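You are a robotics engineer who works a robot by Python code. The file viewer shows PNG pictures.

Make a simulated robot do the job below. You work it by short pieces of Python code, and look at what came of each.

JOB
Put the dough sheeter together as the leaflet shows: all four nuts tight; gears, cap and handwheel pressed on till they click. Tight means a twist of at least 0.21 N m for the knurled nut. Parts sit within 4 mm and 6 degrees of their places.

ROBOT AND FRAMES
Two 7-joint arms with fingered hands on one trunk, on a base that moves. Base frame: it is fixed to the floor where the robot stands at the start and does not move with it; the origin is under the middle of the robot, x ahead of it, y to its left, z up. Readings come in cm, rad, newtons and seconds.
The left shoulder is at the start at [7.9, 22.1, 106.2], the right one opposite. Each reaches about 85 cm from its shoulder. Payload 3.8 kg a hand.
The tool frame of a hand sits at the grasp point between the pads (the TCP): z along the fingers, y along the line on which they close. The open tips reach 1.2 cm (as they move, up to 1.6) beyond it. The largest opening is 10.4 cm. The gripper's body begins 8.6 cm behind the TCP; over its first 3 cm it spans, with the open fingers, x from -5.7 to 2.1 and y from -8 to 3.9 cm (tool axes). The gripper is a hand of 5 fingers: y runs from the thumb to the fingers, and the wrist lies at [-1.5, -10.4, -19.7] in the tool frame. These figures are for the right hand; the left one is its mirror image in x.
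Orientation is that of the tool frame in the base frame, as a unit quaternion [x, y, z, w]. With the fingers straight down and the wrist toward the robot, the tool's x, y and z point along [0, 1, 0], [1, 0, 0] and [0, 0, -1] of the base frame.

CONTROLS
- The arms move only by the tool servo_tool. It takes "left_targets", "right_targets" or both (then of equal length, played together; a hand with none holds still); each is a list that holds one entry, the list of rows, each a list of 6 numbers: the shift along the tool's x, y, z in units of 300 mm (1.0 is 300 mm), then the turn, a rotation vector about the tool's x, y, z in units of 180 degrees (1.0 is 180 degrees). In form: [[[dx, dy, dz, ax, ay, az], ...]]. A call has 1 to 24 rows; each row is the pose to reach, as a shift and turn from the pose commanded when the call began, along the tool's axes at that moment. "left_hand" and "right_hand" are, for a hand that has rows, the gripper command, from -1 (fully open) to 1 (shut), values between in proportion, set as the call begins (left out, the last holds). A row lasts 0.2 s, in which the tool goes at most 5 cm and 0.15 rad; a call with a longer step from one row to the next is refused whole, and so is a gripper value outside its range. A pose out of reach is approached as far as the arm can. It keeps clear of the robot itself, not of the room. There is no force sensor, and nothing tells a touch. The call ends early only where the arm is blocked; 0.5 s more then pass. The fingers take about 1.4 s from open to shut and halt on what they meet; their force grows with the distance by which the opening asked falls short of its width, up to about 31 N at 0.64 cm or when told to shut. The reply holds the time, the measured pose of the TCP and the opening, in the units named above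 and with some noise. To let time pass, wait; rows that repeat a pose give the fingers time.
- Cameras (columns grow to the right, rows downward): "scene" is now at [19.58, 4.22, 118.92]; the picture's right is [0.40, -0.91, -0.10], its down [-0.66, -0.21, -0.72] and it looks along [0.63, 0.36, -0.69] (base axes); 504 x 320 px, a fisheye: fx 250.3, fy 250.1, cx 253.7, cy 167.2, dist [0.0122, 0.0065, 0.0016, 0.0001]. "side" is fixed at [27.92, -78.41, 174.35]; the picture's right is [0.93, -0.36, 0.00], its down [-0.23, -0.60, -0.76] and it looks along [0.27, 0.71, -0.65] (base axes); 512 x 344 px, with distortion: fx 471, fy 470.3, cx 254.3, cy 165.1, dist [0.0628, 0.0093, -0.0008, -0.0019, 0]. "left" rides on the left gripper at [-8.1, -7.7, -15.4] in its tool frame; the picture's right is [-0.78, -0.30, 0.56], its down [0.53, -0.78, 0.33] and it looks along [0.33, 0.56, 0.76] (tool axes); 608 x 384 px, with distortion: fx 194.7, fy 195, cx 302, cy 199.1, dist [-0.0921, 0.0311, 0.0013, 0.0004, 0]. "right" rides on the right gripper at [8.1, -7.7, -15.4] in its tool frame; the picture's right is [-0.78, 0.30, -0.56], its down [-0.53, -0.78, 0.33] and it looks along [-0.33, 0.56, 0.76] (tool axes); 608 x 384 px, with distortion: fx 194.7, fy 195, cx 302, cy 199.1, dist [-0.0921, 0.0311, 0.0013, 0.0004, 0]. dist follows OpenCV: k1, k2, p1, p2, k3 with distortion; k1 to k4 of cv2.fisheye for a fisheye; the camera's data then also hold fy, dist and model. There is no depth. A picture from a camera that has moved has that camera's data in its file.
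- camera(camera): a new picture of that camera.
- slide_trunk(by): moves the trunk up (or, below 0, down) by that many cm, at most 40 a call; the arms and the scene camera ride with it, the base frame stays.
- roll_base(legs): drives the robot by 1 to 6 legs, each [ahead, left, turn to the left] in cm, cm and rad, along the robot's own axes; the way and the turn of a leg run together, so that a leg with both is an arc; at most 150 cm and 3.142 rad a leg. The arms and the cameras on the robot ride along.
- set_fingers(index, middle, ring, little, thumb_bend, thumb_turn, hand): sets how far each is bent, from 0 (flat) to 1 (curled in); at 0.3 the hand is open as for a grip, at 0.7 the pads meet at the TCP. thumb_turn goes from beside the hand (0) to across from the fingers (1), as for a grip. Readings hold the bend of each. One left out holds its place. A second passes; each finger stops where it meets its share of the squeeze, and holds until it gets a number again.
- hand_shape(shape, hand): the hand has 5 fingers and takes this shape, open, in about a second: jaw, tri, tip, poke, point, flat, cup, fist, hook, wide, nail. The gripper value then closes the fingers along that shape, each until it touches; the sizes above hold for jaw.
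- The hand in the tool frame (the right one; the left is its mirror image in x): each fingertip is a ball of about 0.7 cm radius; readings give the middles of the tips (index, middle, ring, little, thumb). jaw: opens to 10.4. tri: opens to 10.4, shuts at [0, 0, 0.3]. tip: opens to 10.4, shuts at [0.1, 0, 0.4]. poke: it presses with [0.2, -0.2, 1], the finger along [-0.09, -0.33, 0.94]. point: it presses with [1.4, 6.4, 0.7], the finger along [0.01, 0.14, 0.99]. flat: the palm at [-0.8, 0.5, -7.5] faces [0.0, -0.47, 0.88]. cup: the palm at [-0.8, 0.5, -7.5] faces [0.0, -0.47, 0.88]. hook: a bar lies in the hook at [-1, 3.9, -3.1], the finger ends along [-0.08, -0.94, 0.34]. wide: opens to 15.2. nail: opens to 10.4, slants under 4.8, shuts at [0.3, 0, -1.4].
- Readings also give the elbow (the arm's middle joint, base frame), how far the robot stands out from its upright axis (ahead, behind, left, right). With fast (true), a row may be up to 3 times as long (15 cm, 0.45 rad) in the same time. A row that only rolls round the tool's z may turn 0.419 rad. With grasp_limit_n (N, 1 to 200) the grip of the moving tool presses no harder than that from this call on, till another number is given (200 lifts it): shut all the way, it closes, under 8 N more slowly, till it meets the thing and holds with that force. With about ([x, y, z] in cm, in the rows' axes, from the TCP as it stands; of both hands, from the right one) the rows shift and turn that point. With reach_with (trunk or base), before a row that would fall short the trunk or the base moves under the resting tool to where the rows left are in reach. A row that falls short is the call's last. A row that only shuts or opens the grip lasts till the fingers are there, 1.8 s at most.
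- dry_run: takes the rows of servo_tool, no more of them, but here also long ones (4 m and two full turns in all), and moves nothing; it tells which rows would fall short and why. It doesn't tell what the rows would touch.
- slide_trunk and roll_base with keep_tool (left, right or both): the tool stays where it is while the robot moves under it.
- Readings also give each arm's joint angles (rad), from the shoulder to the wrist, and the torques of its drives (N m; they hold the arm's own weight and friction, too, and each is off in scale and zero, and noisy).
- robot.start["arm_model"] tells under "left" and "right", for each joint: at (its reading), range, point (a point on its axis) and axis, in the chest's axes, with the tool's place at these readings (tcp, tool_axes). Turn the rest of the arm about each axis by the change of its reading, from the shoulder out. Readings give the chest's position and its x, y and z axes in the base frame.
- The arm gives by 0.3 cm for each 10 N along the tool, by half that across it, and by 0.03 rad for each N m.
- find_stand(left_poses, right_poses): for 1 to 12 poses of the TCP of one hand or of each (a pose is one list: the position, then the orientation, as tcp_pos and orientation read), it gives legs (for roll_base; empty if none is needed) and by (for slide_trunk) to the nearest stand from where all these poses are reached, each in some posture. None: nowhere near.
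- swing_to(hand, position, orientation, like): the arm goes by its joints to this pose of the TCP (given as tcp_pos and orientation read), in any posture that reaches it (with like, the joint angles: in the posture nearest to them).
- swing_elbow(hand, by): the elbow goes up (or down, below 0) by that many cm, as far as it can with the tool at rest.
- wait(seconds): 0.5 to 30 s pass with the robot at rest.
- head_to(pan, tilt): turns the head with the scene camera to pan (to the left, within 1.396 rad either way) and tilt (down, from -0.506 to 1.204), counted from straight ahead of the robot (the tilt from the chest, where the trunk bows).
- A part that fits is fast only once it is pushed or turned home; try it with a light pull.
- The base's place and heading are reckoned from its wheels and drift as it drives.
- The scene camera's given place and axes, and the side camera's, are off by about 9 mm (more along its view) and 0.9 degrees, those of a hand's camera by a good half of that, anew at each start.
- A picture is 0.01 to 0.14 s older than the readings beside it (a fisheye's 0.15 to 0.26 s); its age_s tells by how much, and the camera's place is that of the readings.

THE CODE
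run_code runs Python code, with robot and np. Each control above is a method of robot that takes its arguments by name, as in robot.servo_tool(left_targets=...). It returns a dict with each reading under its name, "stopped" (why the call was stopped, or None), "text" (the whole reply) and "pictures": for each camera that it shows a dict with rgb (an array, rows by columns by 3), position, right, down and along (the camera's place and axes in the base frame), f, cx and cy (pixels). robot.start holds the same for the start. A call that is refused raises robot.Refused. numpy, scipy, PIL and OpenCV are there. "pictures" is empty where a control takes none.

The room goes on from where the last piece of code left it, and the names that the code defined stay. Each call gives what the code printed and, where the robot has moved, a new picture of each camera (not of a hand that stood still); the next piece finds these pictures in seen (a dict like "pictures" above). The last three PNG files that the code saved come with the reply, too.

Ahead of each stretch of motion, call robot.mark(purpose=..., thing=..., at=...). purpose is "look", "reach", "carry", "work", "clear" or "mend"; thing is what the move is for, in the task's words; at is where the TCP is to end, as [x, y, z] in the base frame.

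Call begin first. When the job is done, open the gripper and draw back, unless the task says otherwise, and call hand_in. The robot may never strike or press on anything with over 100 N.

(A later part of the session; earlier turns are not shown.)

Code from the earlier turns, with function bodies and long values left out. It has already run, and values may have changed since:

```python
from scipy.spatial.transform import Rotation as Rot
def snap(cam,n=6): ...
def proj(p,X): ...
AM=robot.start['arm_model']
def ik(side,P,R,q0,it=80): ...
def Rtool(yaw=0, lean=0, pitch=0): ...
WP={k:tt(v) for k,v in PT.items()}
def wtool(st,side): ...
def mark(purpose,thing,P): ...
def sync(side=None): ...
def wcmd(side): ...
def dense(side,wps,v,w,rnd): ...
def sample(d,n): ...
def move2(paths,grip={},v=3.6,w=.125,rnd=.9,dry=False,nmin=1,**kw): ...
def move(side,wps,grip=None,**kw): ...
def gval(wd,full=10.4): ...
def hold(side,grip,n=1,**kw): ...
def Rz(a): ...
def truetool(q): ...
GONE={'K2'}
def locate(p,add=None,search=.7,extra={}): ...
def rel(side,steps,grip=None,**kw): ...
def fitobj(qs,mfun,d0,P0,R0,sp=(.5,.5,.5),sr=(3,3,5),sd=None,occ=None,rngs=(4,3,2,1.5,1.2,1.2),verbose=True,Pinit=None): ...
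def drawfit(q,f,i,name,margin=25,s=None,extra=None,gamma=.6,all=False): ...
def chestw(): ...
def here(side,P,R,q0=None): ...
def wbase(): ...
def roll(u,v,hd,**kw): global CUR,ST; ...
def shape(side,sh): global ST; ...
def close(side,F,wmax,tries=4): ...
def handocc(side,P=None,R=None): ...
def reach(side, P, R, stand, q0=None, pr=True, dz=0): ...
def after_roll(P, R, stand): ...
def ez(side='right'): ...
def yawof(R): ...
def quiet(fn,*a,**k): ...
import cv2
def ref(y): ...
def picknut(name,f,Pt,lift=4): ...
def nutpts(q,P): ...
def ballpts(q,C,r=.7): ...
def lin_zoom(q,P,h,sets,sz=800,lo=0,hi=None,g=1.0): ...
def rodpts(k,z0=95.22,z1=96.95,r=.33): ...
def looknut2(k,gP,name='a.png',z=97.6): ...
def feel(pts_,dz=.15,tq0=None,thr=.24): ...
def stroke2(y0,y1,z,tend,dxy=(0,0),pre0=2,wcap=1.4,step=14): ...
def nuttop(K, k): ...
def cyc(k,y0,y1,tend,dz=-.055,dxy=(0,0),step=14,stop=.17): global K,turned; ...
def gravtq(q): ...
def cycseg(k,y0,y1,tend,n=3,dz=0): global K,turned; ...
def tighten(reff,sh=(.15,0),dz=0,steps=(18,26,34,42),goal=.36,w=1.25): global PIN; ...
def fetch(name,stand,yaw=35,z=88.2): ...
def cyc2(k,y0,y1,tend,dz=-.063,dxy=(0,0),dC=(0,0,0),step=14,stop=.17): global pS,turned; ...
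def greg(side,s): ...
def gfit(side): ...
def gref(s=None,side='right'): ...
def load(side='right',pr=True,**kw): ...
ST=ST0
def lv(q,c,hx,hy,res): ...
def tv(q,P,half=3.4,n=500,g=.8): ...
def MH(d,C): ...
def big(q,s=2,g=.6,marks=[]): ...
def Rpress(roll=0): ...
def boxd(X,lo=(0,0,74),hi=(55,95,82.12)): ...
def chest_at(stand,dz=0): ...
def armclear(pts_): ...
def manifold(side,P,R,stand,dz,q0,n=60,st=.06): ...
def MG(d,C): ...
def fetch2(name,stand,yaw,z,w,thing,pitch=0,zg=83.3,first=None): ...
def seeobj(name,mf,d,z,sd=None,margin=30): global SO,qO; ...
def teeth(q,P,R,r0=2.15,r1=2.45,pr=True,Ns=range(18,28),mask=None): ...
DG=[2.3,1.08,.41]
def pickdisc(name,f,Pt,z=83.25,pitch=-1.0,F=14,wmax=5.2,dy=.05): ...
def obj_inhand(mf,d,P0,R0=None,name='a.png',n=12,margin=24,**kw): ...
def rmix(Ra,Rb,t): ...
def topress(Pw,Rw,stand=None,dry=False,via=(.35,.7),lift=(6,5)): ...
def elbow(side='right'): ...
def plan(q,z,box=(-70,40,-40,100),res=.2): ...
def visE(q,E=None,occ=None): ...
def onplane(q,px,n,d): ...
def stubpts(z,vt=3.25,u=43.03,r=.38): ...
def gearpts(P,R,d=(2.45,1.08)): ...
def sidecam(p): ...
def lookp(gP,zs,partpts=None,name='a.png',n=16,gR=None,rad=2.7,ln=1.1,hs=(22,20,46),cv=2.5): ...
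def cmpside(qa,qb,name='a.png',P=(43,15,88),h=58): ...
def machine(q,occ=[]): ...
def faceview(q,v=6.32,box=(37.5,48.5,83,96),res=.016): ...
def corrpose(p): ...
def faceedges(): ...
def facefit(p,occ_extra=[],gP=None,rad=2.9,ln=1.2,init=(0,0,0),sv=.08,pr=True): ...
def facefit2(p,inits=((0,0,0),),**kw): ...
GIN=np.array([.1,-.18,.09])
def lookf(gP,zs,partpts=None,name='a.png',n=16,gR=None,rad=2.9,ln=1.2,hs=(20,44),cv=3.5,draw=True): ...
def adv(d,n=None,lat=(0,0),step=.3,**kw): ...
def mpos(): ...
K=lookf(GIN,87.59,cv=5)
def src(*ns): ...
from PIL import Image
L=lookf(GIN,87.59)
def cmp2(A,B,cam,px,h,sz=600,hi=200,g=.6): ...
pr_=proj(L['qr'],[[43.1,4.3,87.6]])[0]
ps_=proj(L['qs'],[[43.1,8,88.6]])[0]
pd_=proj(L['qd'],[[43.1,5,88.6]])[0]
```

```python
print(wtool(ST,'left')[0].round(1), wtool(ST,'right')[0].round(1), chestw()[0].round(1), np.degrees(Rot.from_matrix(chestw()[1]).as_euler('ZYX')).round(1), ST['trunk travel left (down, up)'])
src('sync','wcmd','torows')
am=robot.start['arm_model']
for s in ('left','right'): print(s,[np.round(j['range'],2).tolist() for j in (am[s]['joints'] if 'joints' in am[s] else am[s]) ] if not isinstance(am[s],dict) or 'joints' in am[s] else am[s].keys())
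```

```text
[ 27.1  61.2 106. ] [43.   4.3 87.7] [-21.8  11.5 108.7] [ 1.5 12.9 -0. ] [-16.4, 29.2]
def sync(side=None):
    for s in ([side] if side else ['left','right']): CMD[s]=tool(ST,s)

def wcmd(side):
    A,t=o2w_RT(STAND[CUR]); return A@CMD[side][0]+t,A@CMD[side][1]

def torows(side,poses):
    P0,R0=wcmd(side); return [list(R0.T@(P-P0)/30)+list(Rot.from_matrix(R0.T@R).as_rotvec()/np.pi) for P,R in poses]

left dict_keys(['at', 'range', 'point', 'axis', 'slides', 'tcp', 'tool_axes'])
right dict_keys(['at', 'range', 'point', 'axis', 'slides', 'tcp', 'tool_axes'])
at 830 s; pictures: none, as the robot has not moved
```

```python
print(np.round(am['left']['range'],2).tolist(), np.round(am['right']['range'],2).tolist())
PG=np.array([27.11,88.43,83.25]); PH=np.array([15.34,85.71,84.6])
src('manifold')
for st in [(-25,68,12),(-23,72,8),(-22,76,2),(-24,74,12)]:
    print('==',st)
    for yaw in (15,35,55): reach('right',PG,Rtool(yaw),st,q0=np.array(ST['left_joint angles'])*[1,-1,-1,1,-1,1,-1])
    for yaw in (0,-30,-60): reach('left',PH,Rtool(yaw),st)
```

```text
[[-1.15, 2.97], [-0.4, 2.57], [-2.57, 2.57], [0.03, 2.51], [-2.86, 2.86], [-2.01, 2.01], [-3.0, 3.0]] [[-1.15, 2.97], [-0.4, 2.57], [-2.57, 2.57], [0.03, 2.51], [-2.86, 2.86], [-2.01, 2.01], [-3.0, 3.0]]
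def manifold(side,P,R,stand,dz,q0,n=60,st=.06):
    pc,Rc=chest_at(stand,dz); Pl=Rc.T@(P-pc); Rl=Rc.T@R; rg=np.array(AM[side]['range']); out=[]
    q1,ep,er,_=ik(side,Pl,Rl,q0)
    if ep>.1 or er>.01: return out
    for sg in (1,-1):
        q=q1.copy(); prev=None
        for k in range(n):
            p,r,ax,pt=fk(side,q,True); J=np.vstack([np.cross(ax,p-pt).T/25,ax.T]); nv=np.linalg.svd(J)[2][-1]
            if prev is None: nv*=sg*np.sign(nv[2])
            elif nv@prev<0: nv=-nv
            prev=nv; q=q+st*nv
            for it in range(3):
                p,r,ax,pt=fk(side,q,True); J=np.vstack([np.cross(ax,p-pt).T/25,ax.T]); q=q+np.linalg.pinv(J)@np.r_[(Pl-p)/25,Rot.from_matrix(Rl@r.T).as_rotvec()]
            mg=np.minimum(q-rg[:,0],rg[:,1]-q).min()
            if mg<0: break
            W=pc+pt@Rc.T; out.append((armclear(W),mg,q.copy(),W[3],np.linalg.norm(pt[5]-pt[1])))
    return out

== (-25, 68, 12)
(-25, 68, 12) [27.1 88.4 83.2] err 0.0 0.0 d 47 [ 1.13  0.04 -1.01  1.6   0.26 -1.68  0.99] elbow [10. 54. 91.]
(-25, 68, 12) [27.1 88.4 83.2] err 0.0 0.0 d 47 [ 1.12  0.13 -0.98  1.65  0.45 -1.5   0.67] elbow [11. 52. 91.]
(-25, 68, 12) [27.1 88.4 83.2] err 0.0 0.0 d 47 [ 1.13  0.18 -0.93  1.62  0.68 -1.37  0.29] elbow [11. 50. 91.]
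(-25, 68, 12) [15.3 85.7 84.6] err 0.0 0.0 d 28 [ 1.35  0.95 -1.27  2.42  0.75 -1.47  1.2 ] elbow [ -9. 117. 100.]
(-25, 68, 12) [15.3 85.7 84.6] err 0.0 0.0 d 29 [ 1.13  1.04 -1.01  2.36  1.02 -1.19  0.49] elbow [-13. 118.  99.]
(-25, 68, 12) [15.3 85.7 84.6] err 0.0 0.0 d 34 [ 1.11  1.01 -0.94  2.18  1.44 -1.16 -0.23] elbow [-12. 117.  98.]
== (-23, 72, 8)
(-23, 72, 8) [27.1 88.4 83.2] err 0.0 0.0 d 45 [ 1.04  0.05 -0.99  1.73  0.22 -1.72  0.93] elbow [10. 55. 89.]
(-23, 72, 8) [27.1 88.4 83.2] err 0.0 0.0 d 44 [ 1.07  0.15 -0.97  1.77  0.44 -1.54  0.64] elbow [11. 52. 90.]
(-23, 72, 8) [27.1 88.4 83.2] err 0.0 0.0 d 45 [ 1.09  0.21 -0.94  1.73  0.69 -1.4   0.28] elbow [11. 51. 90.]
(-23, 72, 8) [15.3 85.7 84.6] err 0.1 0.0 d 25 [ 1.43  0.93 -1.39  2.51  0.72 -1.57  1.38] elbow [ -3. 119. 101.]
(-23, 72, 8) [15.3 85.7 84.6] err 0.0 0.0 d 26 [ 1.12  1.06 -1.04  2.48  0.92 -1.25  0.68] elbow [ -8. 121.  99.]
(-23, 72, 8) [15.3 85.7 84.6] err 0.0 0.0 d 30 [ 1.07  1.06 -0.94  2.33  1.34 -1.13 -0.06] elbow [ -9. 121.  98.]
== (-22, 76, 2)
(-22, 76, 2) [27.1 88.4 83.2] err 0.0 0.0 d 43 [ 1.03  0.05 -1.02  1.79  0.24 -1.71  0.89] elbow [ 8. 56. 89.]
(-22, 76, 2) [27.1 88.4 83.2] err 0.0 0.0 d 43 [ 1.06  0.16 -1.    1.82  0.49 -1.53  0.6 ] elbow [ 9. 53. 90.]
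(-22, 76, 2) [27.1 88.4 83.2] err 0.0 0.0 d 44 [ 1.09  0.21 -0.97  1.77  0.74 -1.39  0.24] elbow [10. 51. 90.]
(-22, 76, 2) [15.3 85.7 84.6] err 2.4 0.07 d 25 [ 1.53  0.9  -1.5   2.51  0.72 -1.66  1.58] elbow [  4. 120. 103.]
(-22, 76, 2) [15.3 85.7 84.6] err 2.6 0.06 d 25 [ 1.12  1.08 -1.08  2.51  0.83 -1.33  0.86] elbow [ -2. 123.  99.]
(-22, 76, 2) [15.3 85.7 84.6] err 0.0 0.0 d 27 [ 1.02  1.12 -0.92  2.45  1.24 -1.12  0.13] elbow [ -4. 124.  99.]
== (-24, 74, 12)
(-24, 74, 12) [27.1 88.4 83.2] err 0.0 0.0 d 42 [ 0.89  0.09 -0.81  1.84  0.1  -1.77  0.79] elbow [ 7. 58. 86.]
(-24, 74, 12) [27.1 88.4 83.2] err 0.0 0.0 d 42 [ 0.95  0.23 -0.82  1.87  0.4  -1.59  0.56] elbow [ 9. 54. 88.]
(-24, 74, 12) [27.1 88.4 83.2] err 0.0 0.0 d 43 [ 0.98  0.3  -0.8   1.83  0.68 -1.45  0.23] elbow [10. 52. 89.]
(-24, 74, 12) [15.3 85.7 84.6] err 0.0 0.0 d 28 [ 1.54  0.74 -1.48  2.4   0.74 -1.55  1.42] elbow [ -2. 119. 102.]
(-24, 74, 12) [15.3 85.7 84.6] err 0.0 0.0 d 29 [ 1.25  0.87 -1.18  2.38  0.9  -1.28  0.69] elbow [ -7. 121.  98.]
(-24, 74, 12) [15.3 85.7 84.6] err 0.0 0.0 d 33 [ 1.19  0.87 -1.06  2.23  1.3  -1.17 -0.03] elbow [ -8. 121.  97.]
at 830 s; pictures: none, as the robot has not moved
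```

```python
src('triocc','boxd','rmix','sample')
OBST={'plate':((36.9,4.6,82),(49,29.3,83.6)),'mach':((38.6,6.2,82),(47.4,27.7,97.6)),'shafts':((40.5,3.1,85),(45.5,6.3,93)),'tray':((33,33,82),(49,48,85.3)),'wall':((54.5,-90,0),(60,200,200)),'table':((0,0,78),(54,95.2,82.12))}
def handpts(side,w=6.6):
    m=1 if side=='right' else -1; h=w/2+.7
    C=[((.6,h,.35),.75),((-1.1,h,.35),.75),((0,-h,.3),.8),((.6,h+1.3,-2.5),1),((-1.1,h+1.3,-2.5),1),((-2.9,5.9,-1),.9),((-4.3,5.7,-2),.9),((1,5.5,-6),1.3),((-4,5,-6),1.5),((0,-h-1,-3),1.2),((0,-4.5,-7),2.2),((-1.5,0,-9),4),((-1.5,-5,-13),4.2),((-1.5,-10.4,-19.7),5.5),((8.1,-7.7,-15.4),3)]
    return np.array([c for c,r in C])*[m,1,1],np.array([r for c,r in C])
def obd(X):
    out={k:np.linalg.norm(np.maximum(np.maximum(np.array(a)-X,X-np.array(b)),0),axis=1) for k,(a,b) in OBST.items()}
    nl=np.array([-26.1,0,15.]); nl/=np.linalg.norm(nl); dl=(X-[32.6,0,82.2])@nl; ov=np.maximum(np.maximum(52-X[:,1],X[:,1]-94.5),0); oz=np.maximum(X[:,2]-112,0)
    out['leaflet']=np.sqrt(np.maximum(dl,0)**2+ov**2+oz**2); return out
def checkpath(side,wps,w=6.6,v=3.6,ww=.125,stand=None,q0=None,every=2):
    d=dense(side,wps,v,ww,.9); n=int(np.ceil(d[3])); ps=sample(d,n); C,r=handpts(side,w); pc,Rc=chestw(); q=np.array(ST[side+'_joint angles']) if q0 is None else q0; rg=np.array(AM[side]['range'])
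    for i,(P,R) in enumerate(ps):
        q,ep,er,pt=ik(side,Rc.T@(P-pc),Rc.T@R,q); W=pc+pt@Rc.T; o={k:(x-r).min() for k,x in obd(P+C@R.T).items()}; k=min(o,key=o.get)
        if i%every==0 or i==n-1: print(i,P.round(1),'%s %.1f'%(k,o[k]),'arm %.1f'%armclear(W),'elbow',W[3].round(0),'err %.1f'%ep,'mg %.2f'%np.minimum(q-rg[:,0],rg[:,1]-q).min())
    return q
stF=(-30,66,12)
reach('right',PG,Rtool(40),stF,q0=np.array([1.1,.1,-1,1.6,.4,-1.5,.6])); reach('left',PH,Rtool(-35),stF)
Phov=np.array([21.8,84,90.]); Pa,Ra=after_roll(Phov,Rtool(40),stF); print(Pa.round(1),yawof(Ra))
P0,R0=wcmd('right')
wpsR=[(np.array([42.85,0.5,87.7]),R0,.6),(np.array([41.5,-2.5,90]),rmix(R0,Ra,.05)),(np.array([36,-2,96]),rmix(R0,Ra,.35)),(np.array([30,7,97]),rmix(R0,Ra,.72)),(Pa,Ra)]
checkpath('right',wpsR); move('right',wpsR,dry=True)
```

```text
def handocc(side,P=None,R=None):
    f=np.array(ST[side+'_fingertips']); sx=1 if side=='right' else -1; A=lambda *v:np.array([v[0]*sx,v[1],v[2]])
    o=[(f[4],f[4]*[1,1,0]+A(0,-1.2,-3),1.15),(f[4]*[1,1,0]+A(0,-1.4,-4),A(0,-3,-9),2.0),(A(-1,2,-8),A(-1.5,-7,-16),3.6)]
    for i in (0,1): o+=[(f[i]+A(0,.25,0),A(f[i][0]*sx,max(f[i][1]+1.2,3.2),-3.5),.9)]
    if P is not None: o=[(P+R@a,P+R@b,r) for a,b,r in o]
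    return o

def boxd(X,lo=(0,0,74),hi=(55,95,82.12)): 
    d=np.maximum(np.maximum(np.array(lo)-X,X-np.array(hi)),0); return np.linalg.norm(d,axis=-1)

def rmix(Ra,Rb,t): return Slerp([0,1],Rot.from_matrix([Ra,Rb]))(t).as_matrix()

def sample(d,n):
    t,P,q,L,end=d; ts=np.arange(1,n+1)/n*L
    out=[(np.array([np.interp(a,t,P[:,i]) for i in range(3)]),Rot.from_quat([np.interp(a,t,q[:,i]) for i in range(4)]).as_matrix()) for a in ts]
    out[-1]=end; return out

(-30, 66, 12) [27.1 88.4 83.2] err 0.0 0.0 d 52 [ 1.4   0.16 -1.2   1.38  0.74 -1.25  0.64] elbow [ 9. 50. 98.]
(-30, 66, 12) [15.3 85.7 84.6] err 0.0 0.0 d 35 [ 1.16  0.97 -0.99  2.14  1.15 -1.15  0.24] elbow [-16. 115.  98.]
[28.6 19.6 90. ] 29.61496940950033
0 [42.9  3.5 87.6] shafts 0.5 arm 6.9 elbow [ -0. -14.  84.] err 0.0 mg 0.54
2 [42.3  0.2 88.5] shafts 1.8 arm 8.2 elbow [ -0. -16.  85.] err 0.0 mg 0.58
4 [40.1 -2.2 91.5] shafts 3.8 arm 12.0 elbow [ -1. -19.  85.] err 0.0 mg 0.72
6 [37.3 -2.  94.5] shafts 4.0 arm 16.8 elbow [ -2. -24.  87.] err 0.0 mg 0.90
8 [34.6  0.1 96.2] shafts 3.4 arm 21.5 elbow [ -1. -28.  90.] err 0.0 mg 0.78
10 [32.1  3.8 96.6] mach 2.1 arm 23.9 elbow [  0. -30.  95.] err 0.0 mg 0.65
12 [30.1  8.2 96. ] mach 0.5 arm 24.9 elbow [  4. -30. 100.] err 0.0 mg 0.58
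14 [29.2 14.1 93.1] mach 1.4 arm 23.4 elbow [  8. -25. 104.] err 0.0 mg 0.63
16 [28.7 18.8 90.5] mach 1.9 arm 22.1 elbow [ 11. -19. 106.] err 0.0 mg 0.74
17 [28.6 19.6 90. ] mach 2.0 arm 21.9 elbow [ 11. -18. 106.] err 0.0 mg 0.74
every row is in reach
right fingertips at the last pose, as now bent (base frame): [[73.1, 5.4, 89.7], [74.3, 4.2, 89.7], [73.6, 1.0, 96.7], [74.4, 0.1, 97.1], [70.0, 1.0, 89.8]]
at 830 s; pictures: scene, side
```

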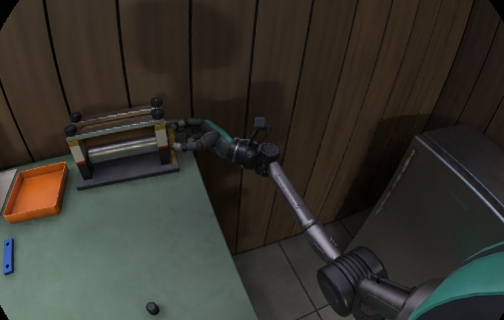

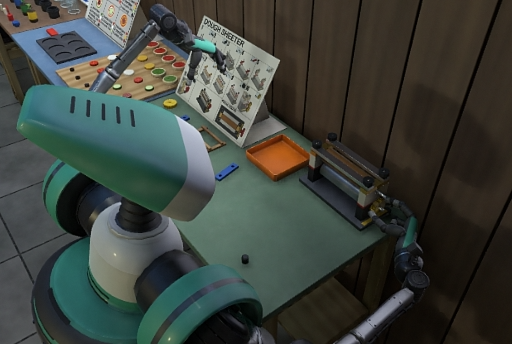

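```python
stF=(-28,66,12); Phov=np.array([20.8,83.2,90.]); Pa,Ra=after_roll(Phov,Rtool(40),stF); print(Pa.round(1))
mark('clear','first gear',[42.9,0.5,87.7])
quiet(adv,.6); print(wcmd('right')[0].round(2), ez().round(2))
hold('right',gval(6.6),2,grasp_limit_n=200)
P0,R0=wcmd('right')
wpsR=[(np.array([42.85,0.3,87.7]),R0,.6),(np.array([40.5,-3,90]),rmix(R0,Ra,.05)),(np.array([33.5,-3,95.5]),rmix(R0,Ra,.35)),(np.array([27,6,95.5]),rmix(R0,Ra,.72)),(Pa,Ra)]
checkpath('right',wpsR,every=3); print(ST['right_fingertips'])
```

```text
[25.5 19.4 90. ]
[42.9   4.7  87.56] [-0.06 -0.2   0.01]
right t 832.2 P [42.93  4.71 87.59] err [0.04 0.01 0.03] [ 0.3 -0.2  0.1] w 6.61 q [ 0.76  0.22 -0.13  1.12  1.9  -0.88 -0.14]
0 [42.9  4.1 87.6] shafts 0.5 arm 6.8 elbow [ -0. -14.  85.] err 0.0 mg 0.54
3 [41.5 -1.1 89. ] shafts 3.0 arm 9.1 elbow [ -1. -16.  84.] err 0.0 mg 0.61
6 [36.4 -3.  93.2] shafts 4.5 arm 15.8 elbow [ -3. -23.  85.] err 0.0 mg 0.85
9 [31.7 -0.5 95.5] shafts 4.6 arm 22.7 elbow [ -4. -29.  90.] err 0.0 mg 0.67
12 [27.9  5.2 95.3] mach 3.5 arm 24.2 elbow [ -0. -32.  97.] err 0.0 mg 0.48
15 [26.2 13.7 92.3] mach 4.4 arm 23.0 elbow [  7. -26. 104.] err 0.0 mg 0.52
18 [25.5 19.4 90. ] mach 5.1 arm 22.1 elbow [ 10. -19. 107.] err 0.0 mg 0.66
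[[0.74, 4.04, 0.32], [-0.86, 4.01, 0.41], [-2.59, -0.67, -5.59], [-3.58, -0.81, -6.19], [0.01, -4.15, 0.36]]
at 832 s; pictures: scene, right, side
```

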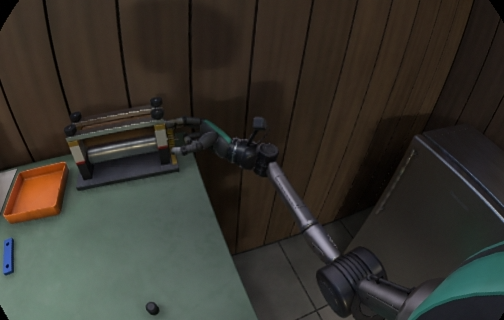

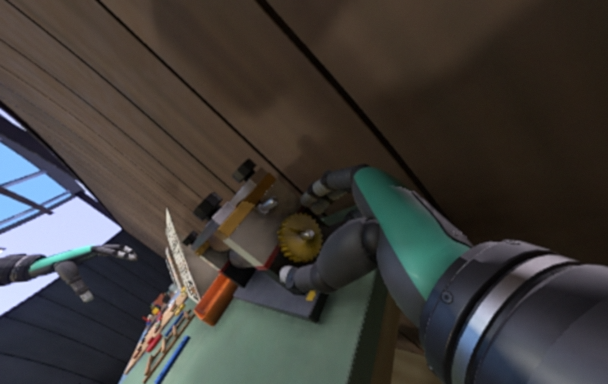

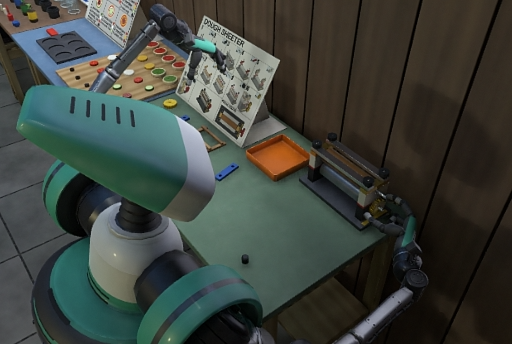

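```python
Lrel=lookf(GIN,87.59,draw=False)
mark('reach','second gear',PG)
move('right',wpsR); elbow()
Sm={c:snap(c,10) for c in ('scene','side')}
roll(*stF)
r=robot.head_to(pan=0.1,tilt=0.6); ST={k:x for k,x in r.items() if k!='pictures'}; print(chestw()[0].round(1), wtool(ST,'left')[0].round(1), wtool(ST,'right')[0].round(1))
```

```text
face score 70 shift [-0.14  0.05  0.1 ]
 true-cmd [ 0.35 -0.07  0.08] [-0.12 -0.    0.64] part [43.05  4.72 87.7 ] off [0.   0.11]
right t 836.4 P [25.63 19.36 90.03] err [ 0.1  -0.04  0.03] [-0.1  0.1 -0. ] w 6.61 q [ 1.32  0.29 -1.03  1.86  0.73 -1.58  0.74]
elbow [  8.9 -15.7  96. ] wrist [ 17.3  13.  109.8] clear 13.5 chest [-21.9  11.5 108.7] [ 1.32  0.29 -1.03  1.86  0.73 -1.58  0.74]
roll [ 4.08 54.71  0.18] None -> [-28.2  66.7] 12.7
[-24.8  67.7 108.7] [ 13.7 125.8 105.9] [20.4 84.5 90.1]
at 842 s; pictures: scene, right, left, side
```

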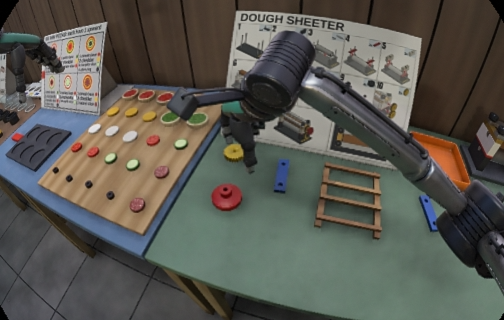

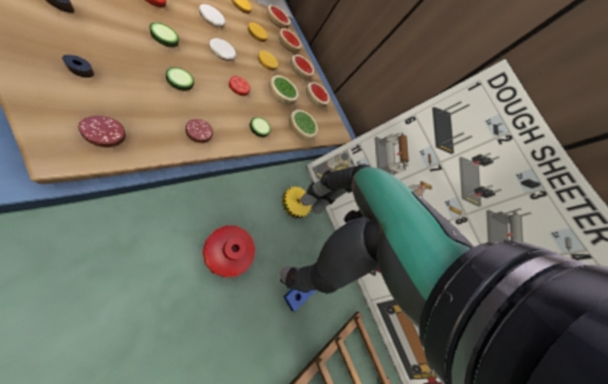

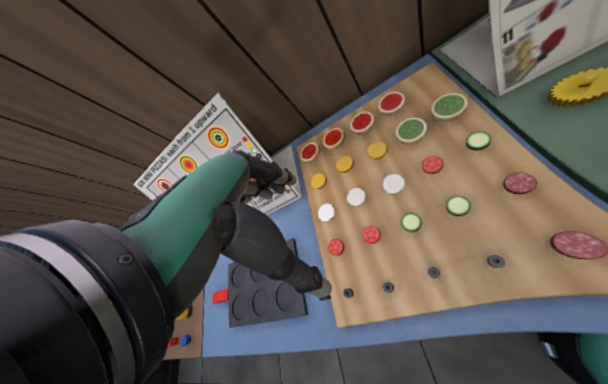

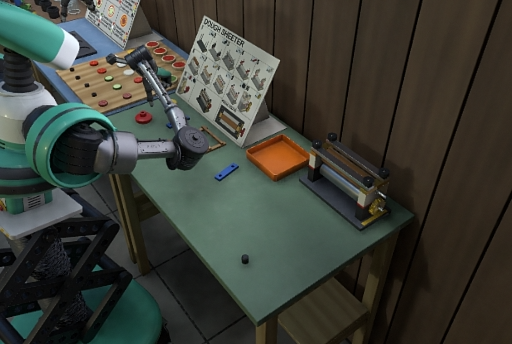

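```python
f,Pt=seeobj('G2',MG,DG,83.2)
a=np.array(Image.open('a.png'))
DH=[1.08,1.74,2.8,1.13,.41]
fH=fitobj([qO['right']],MH,DH,np.r_[15.34,85.71,85.13],np.eye(3),occ=handocc('right',*truetool(qO['right'])),sp=(.5,.5,.1),sr=(.01,.01,.01),rngs=(3,2,1.5,1.2,1))
print('H',fH['P'].round(2)); drawfit(qO['right'],fH,0,'b.png',margin=20,gamma=.6); elbow()
here('right',PG,Rtool(40))
```

```text
stand shift [ 0.099 -0.153 -0.001] {'scene': 4, 'right': 1}
 pnp scene 4 med 0.10 max 0.7 [ 0.01 -0.01  0.  ] [-1.3 -1.5 -0.5]
 pnp right 1 med 0.00 max 0.0 [-0.01  0.01 -0.01] [0.4 0.5 0. ]
 off [0.09 0.07 0.11] [ 0.08 -0.21  0.06]
fit n [73] med 0.26 px dP [ 0.01  0.23 -0.  ] dR [-0.  0.  0.] sd [0.02 0.02 0.02] [0. 0. 0.] d 
G2 [27.13 88.66 83.2 ] tool [20.57 84.44 90.12]
fit n [119] med 0.22 px dP [-0.02  0.09  0.08] dR [ 0.  0. -0.] sd [0.02 0.01 0.05] [0. 0. 0.] d 
H [15.32 85.8  85.21]
elbow [10.8 46.6 96.1] wrist [ 13.6  76.3 109.9] clear 6.4 chest [-24.6  67.6 108.7] [ 1.32  0.3  -1.03  1.86  0.73 -1.58  0.74]
right [27.1 88.4 83.2] err 0.0 0.0 d 50 [ 1.44  0.23 -1.28  1.49  0.78 -1.24  0.73] elbow [12. 49. 99.]
at 842 s; pictures: a.png, b.png
```

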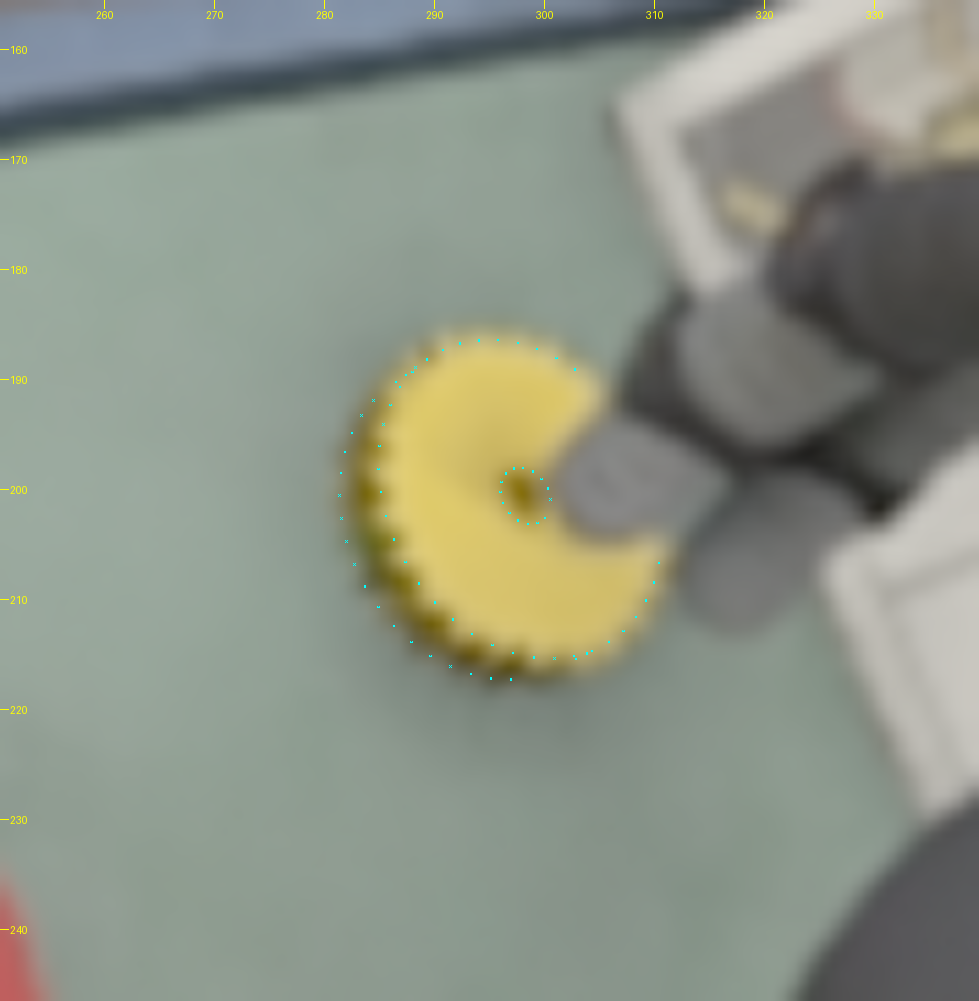

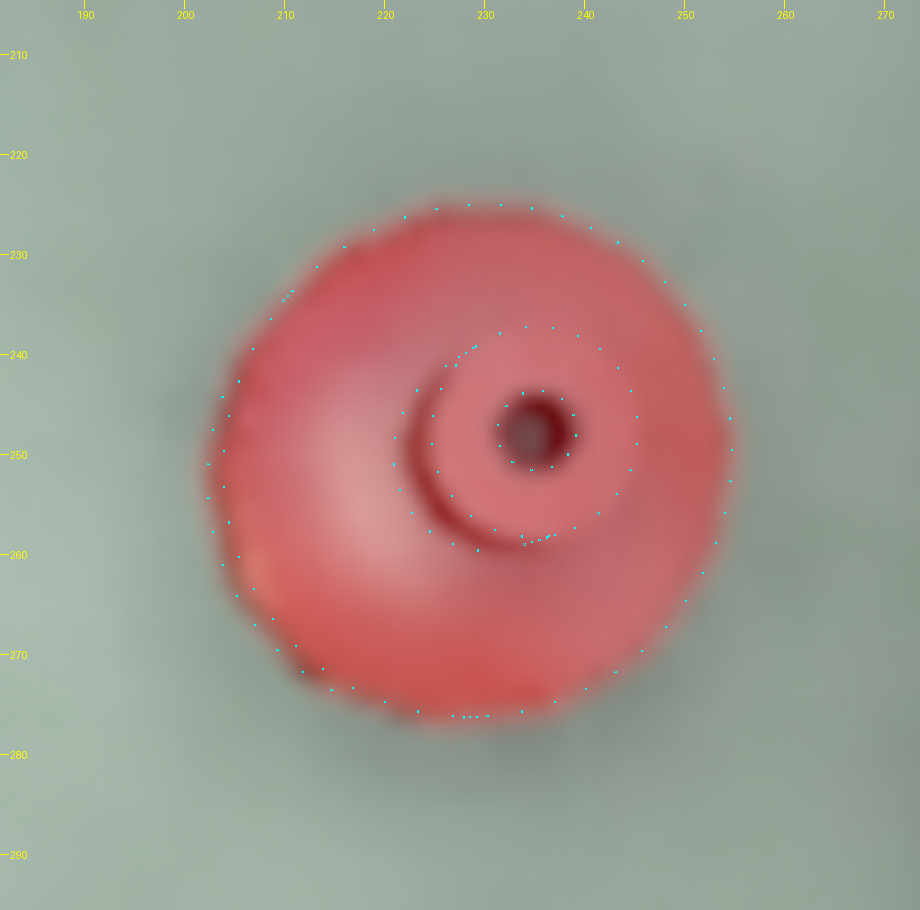

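```python
Pc,Rc=wcmd('right'); R1=Rtool(yawof(Rc),0,-1.0); tgt=np.r_[f['P'][:2]+.05*Rc[:2,1],83.25]; P1=Pc+tgt-Pt
w_=[(P1+[0,0,2.6],R1),(P1,R1,.4)]
checkpath('right',w_,every=1)
move('right',w_,nmin=4); load(); elbow()
g_=obj_inhand(MG,DG,(0,-.05,.05))
```

```text
0 [21.2 84.8 89.6] table 6.4 arm 13.8 elbow [ 13.  44. 103.] err 0.0 mg 0.65
1 [22.7 85.8 88.6] table 5.4 arm 15.0 elbow [ 13.  45. 105.] err 0.0 mg 0.73
2 [24.7 87.1 87.1] leaflet 3.3 arm 14.1 elbow [ 13.  47. 104.] err 0.0 mg 0.73
3 [26.3 88.1 85.6] leaflet 1.2 arm 12.8 elbow [ 13.  48. 102.] err 0.0 mg 0.68
4 [26.9 88.5 84.3] leaflet -0.0 arm 11.7 elbow [ 13.  48. 101.] err 0.0 mg 0.66
5 [27.1 88.6 83.5] leaflet -0.6 arm 11.0 elbow [ 12.  48. 101.] err 0.0 mg 0.66
6 [27.1 88.6 83.1] leaflet -0.8 arm 10.6 elbow [ 12.  49. 100.] err 0.0 mg 0.65
right t 843.3 P [27.04 88.55 83.27] err [-0.04 -0.07  0.13] [ 0.2 -0.1  0.1] w 6.61 q [ 1.28  0.18 -1.09  1.5   0.64 -1.32  0.62]
  tool F [0.1 1.4 1.7] twist cw -0.01 +- 0.06 res [ 0.1 -0.3 -0.3  0.1 -0.3 -0.1  0. ]
elbow [10.  49.9 94.8] wrist [ 19.9  80.3 102.9] clear 5.2 chest [-24.6  67.6 108.7] [ 1.28  0.18 -1.09  1.5   0.64 -1.32  0.62]
fit n [65] med 0.46 px dP [-0.02  0.04 -0.06] dR [ 0.6  0.5 -0. ] sd [0.03 0.03 0.07] [1. 1. 0.] d 
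 in tool [-0.02 -0.09  0.11] axis [0.5 0.6]
at 843 s; pictures: scene, right, side, a.png
```

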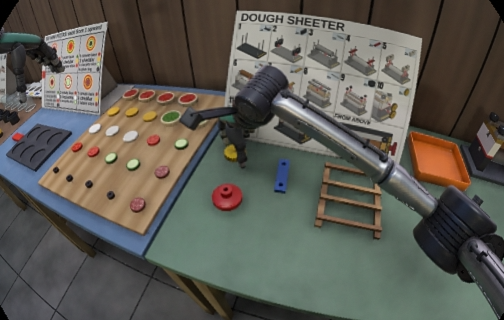

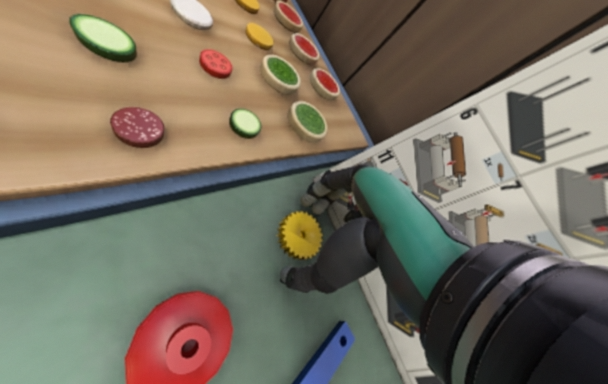

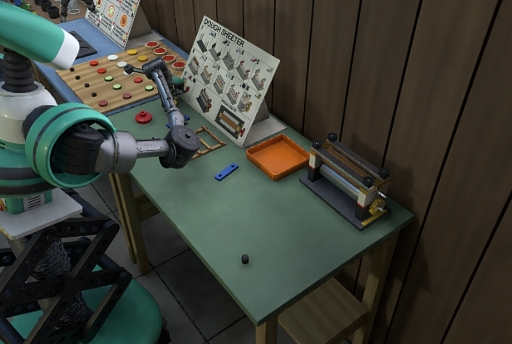

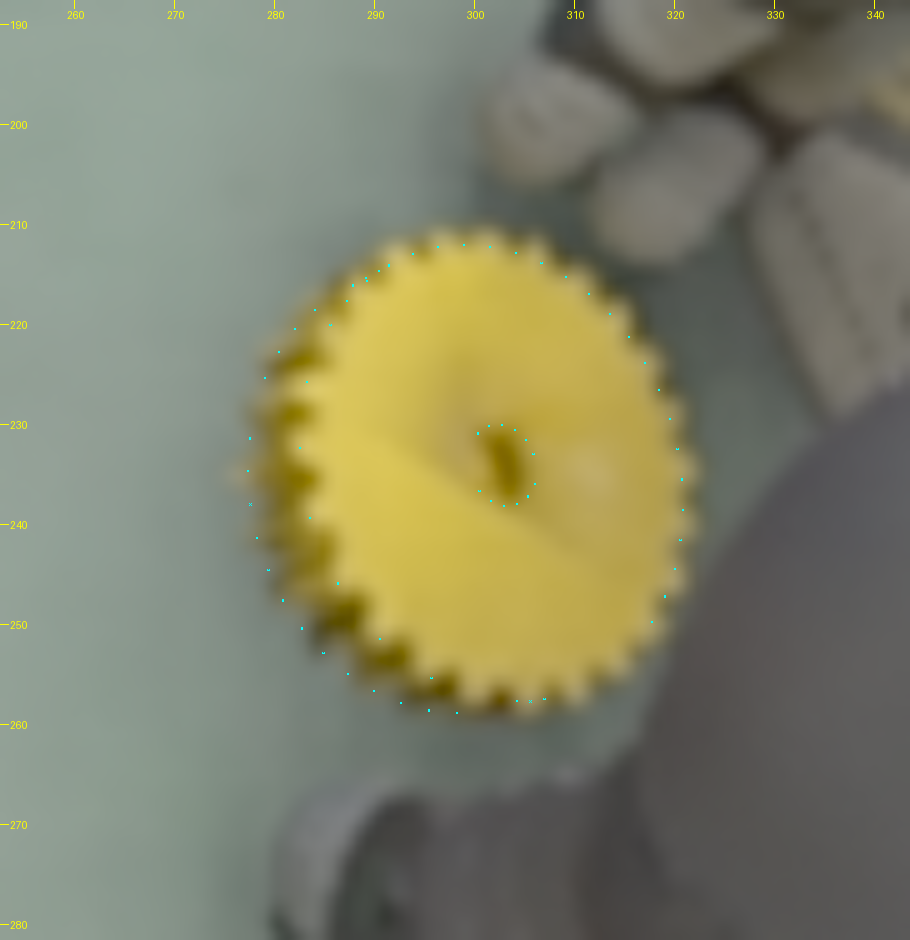

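```python
SH0=snap('right',12)
close('right',14,5.2); load(); GONE.add('G2')
mark('carry','second gear',[43.05,4.8,92.34])
rel('right',[(0,0,.6),(-.2,-.1,1.5),(-1,-.6,3),(-2,-1.2,4.5)]); load()
g2=obj_inhand(MG,DG,(0,-.15,.07))
shape('left','tri')
```

```text
right t 845.0 P [27.02 88.56 83.28] err [-0.06 -0.07  0.14] [0.2 0.1 0.1] w 3.87 q [ 1.28  0.18 -1.09  1.5   0.64 -1.32  0.62]
[[0.8, 2.37, 0.38], [-0.85, 2.25, 0.39], [-2.53, -0.69, -5.91], [-3.49, -0.84, -6.43], [-0.02, -2.99, 0.33]]
  tool F [-0.1  1.   1.5] twist cw 0.02 +- 0.06 res [-0.6  1.1 -0.2  1.  -0.2  0.4  0.1]
right t 846.5 P [25.17 87.46 87.73] err [0.09 0.04 0.09] [ 0.2 -0.1  0.1] w 3.64 q [ 1.33  0.22 -1.06  1.64  0.69 -1.43  0.66]
  tool F [-0.2 -0.4 -0.6] twist cw -0.05 +- 0.06 res [ 1.  -0.5 -0.3 -0.9  0.4 -0.2 -0. ]
fit n [48] med 0.31 px dP [-0.04  0.25 -0.05] dR [1.  0.8 0. ] sd [0.04 0.04 0.08] [1.3 1.2 0. ] d 
 in tool [-0.04 -0.4   0.12] axis [0.8 1. ]
at 847 s; pictures: scene, right, side, a.png
```

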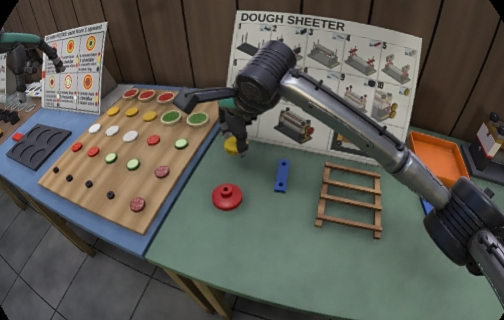

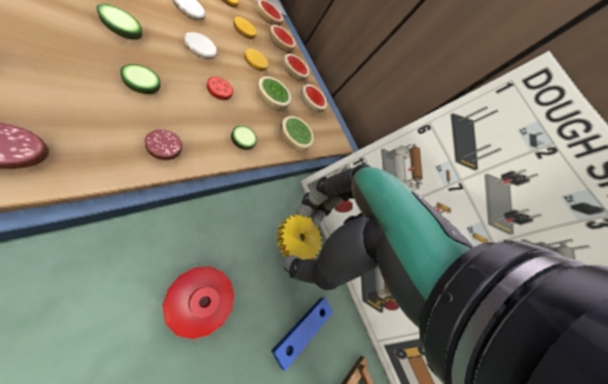

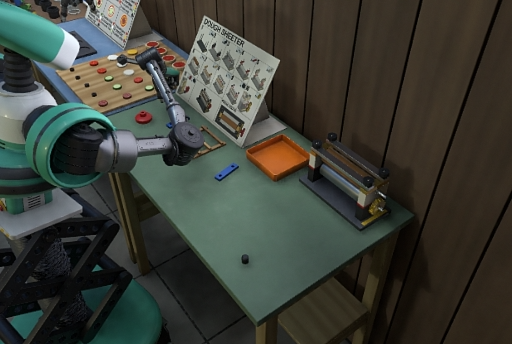

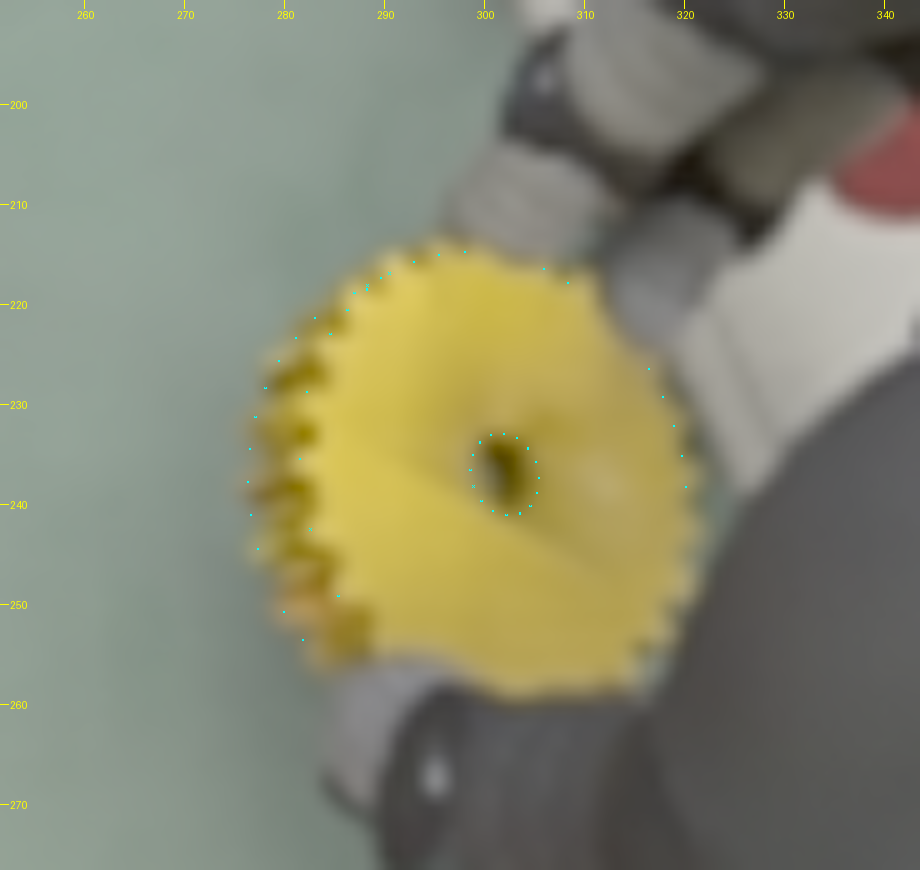

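```python
Ssc=snap('scene',16); qsc=locate(Ssc); Ssd=sidecam(snap('side',16))
def hpts(P,R=np.eye(3),prof=((1.08,0),(1.08,-1.4),(2.8,-1.78),(2.8,-3.0),(.41,0))):
    a=np.radians(np.arange(0,360,6)); return np.vstack([P+np.c_[r*np.cos(a),r*np.sin(a),np.full(len(a),h)]@R.T for r,h in prof])
PHt=np.array([15.32,85.8,85.13])
ims=[lin_zoom(q_,PHt-[0,0,1.5],h,[(hpts(PHt),(0,255,255))],sz=640,g=.7,hi=220) for q_,h in ((qsc,24),(Ssd,14))]
ims2=[lin_zoom(q_,PHt-[0,0,1.5],h,[],sz=640,g=.7,hi=220) for q_,h in ((qsc,24),(Ssd,14))]
Image.fromarray(np.vstack([np.hstack(ims),np.hstack(ims2)])).save('a.png')
```

```text
pnp scene 2 med 0.10 max 0.2 [0.01 0.01 0.02] [ 0.5 -1.4 -1.4]
at 847 s; pictures: a.png
```

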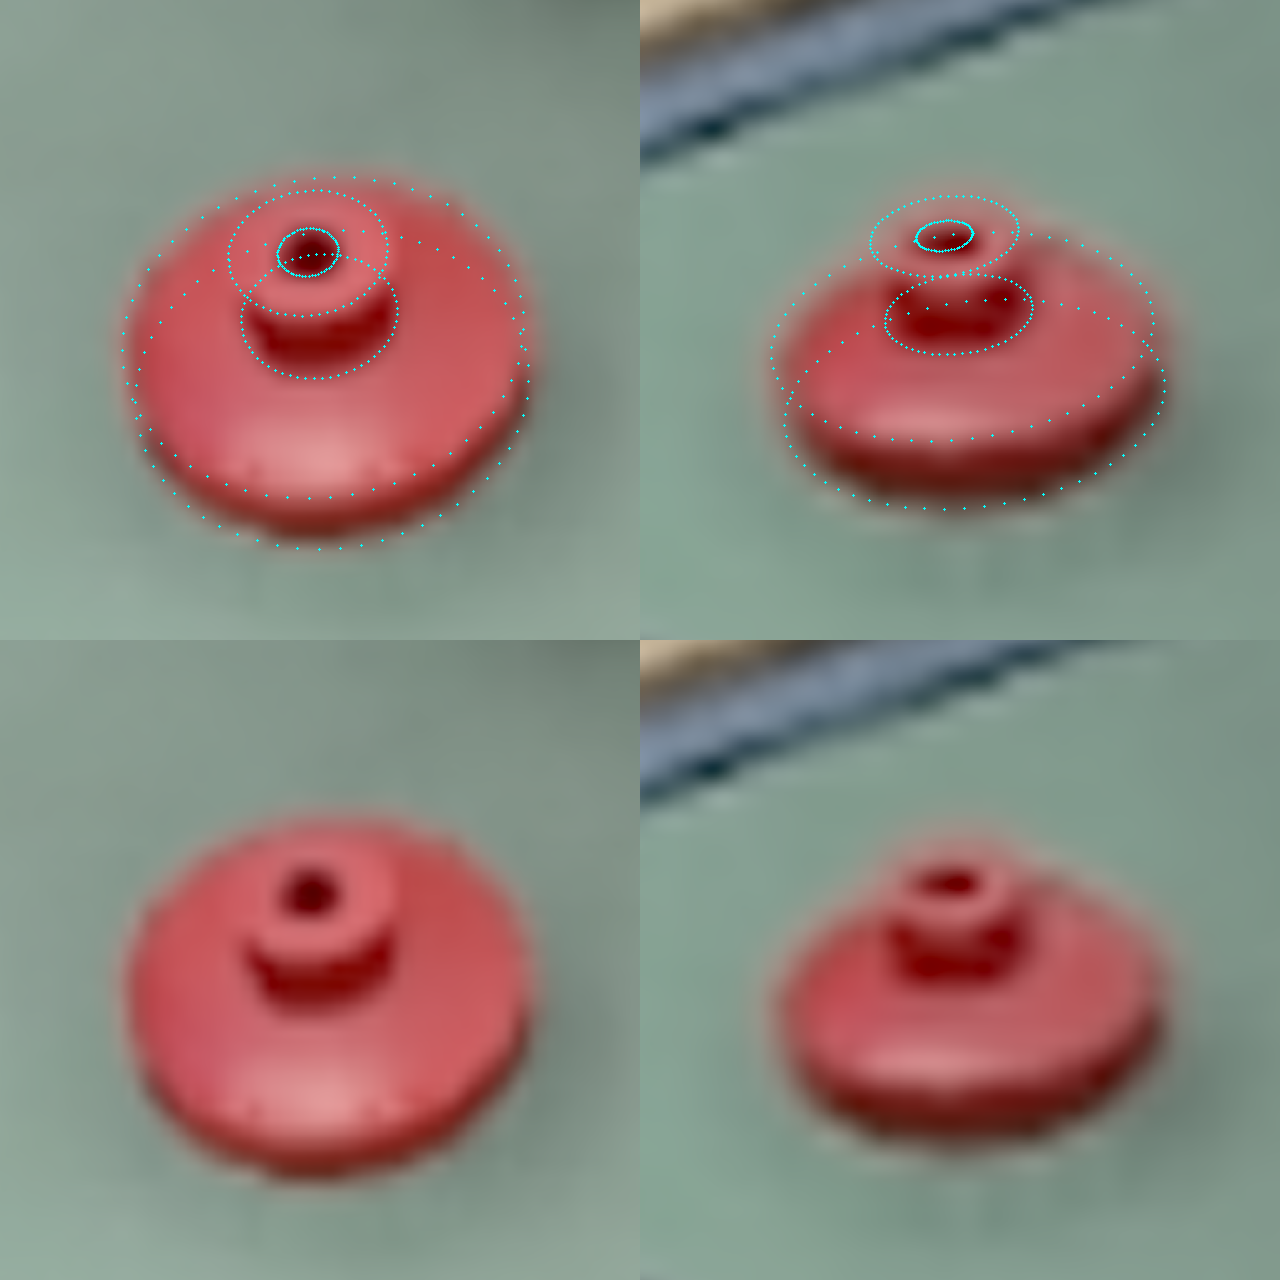

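```python
sync('left'); b=wbase(); hd=np.degrees(b[2])
Ptr=np.r_[b[:2],0]+Rz(hd)@np.array([50,-16,97.]); Rtr=Rtool(hd+8)
Pl0,Rl0=wcmd('left'); Pr0,Rr0=wcmd('right'); RL=Rtool(-35)
pl=[(np.array([14.5,100,101.]),Rtool(-18)),(np.array([15.32,85.8,89.3]),RL)]
prr=[(np.array([23.5,80,93.]),Rtool(34)),(Ptr,Rtr)]
checkpath('left',pl,w=4.6,every=3); checkpath('right',prr,w=3.7,every=3); here('left',[15.32,85.8,85.05],RL)
mark('reach','handwheel',[15.32,85.8,85.05])
move2({'left':pl,'right':prr},{'left':gval(4.6)}); elbow('right'); elbow('left')
```

```text
0 [ 13.9 124.7 105.8] wall 33.7 arm 30.7 elbow [-24. 119. 108.] err 0.0 mg 0.52
3 [ 14.1 115.9 104.1] table 28.7 arm 30.8 elbow [-25. 119. 109.] err 0.0 mg 0.61
6 [ 14.4 105.5 102. ] table 20.8 arm 30.7 elbow [-24. 119. 108.] err 0.0 mg 0.50
9 [14.7 96.2 97.8] table 14.6 arm 29.8 elbow [-20. 119. 107.] err 0.0 mg 0.36
12 [15.2 88.2 91.3] table 8.1 arm 23.4 elbow [-16. 118. 105.] err 0.0 mg 0.30
14 [15.3 85.8 89.3] table 6.1 arm 21.4 elbow [-14. 117. 103.] err 0.0 mg 0.31
0 [24.9 86.7 88.1] leaflet 3.6 arm 12.0 elbow [ 13.  47. 102.] err 0.0 mg 0.69
3 [23.8 80.1 92.4] leaflet 6.6 arm 18.5 elbow [ 13.  40. 108.] err 0.0 mg 0.64
6 [23.9 70.7 95.1] leaflet 7.9 arm 20.0 elbow [  9.  33. 110.] err 0.0 mg 0.44
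9 [24.2 62.8 96.8] leaflet 8.5 arm 19.9 elbow [  5.  27. 110.] err 0.0 mg 0.33
10 [24.3 61.9 97. ] leaflet 8.5 arm 19.9 elbow [  5.  26. 109.] err 0.0 mg 0.32
left [15.3 85.8 85. ] err 0.0 0.0 d 34 [ 1.16  0.98 -0.99  2.2   1.15 -1.16  0.28] elbow [-15. 116.  98.]
left t 851.0 P [15.47 85.71 89.24] err [ 0.15 -0.09 -0.06] [-0.  -0.3  0. ] w 4.61 q [ 1.18  0.93 -0.86  2.21  1.2  -1.3   0.28]
right t 851.0 P [24.47 61.87 97.11] err [ 0.2  -0.07  0.11] [-0.1  0.2 -0. ] w 3.64 q [ 1.22  0.84 -0.64  2.18  0.97 -1.76  0.79]
elbow [ 6.8 30.8 98.5] wrist [ 15.3  56.8 116.8] clear 8.8 chest [-24.4  67.7 108.6] [ 1.22  0.84 -0.64  2.18  0.97 -1.76  0.79]
elbow [-13.8 115.3  98.2] wrist [  7.8  93.  109.1] clear 19.6 chest [-24.4  67.7 108.6] [ 1.18  0.93 -0.86  2.21  1.2  -1.3   0.28]
at 851 s; pictures: scene, right, left, side
```

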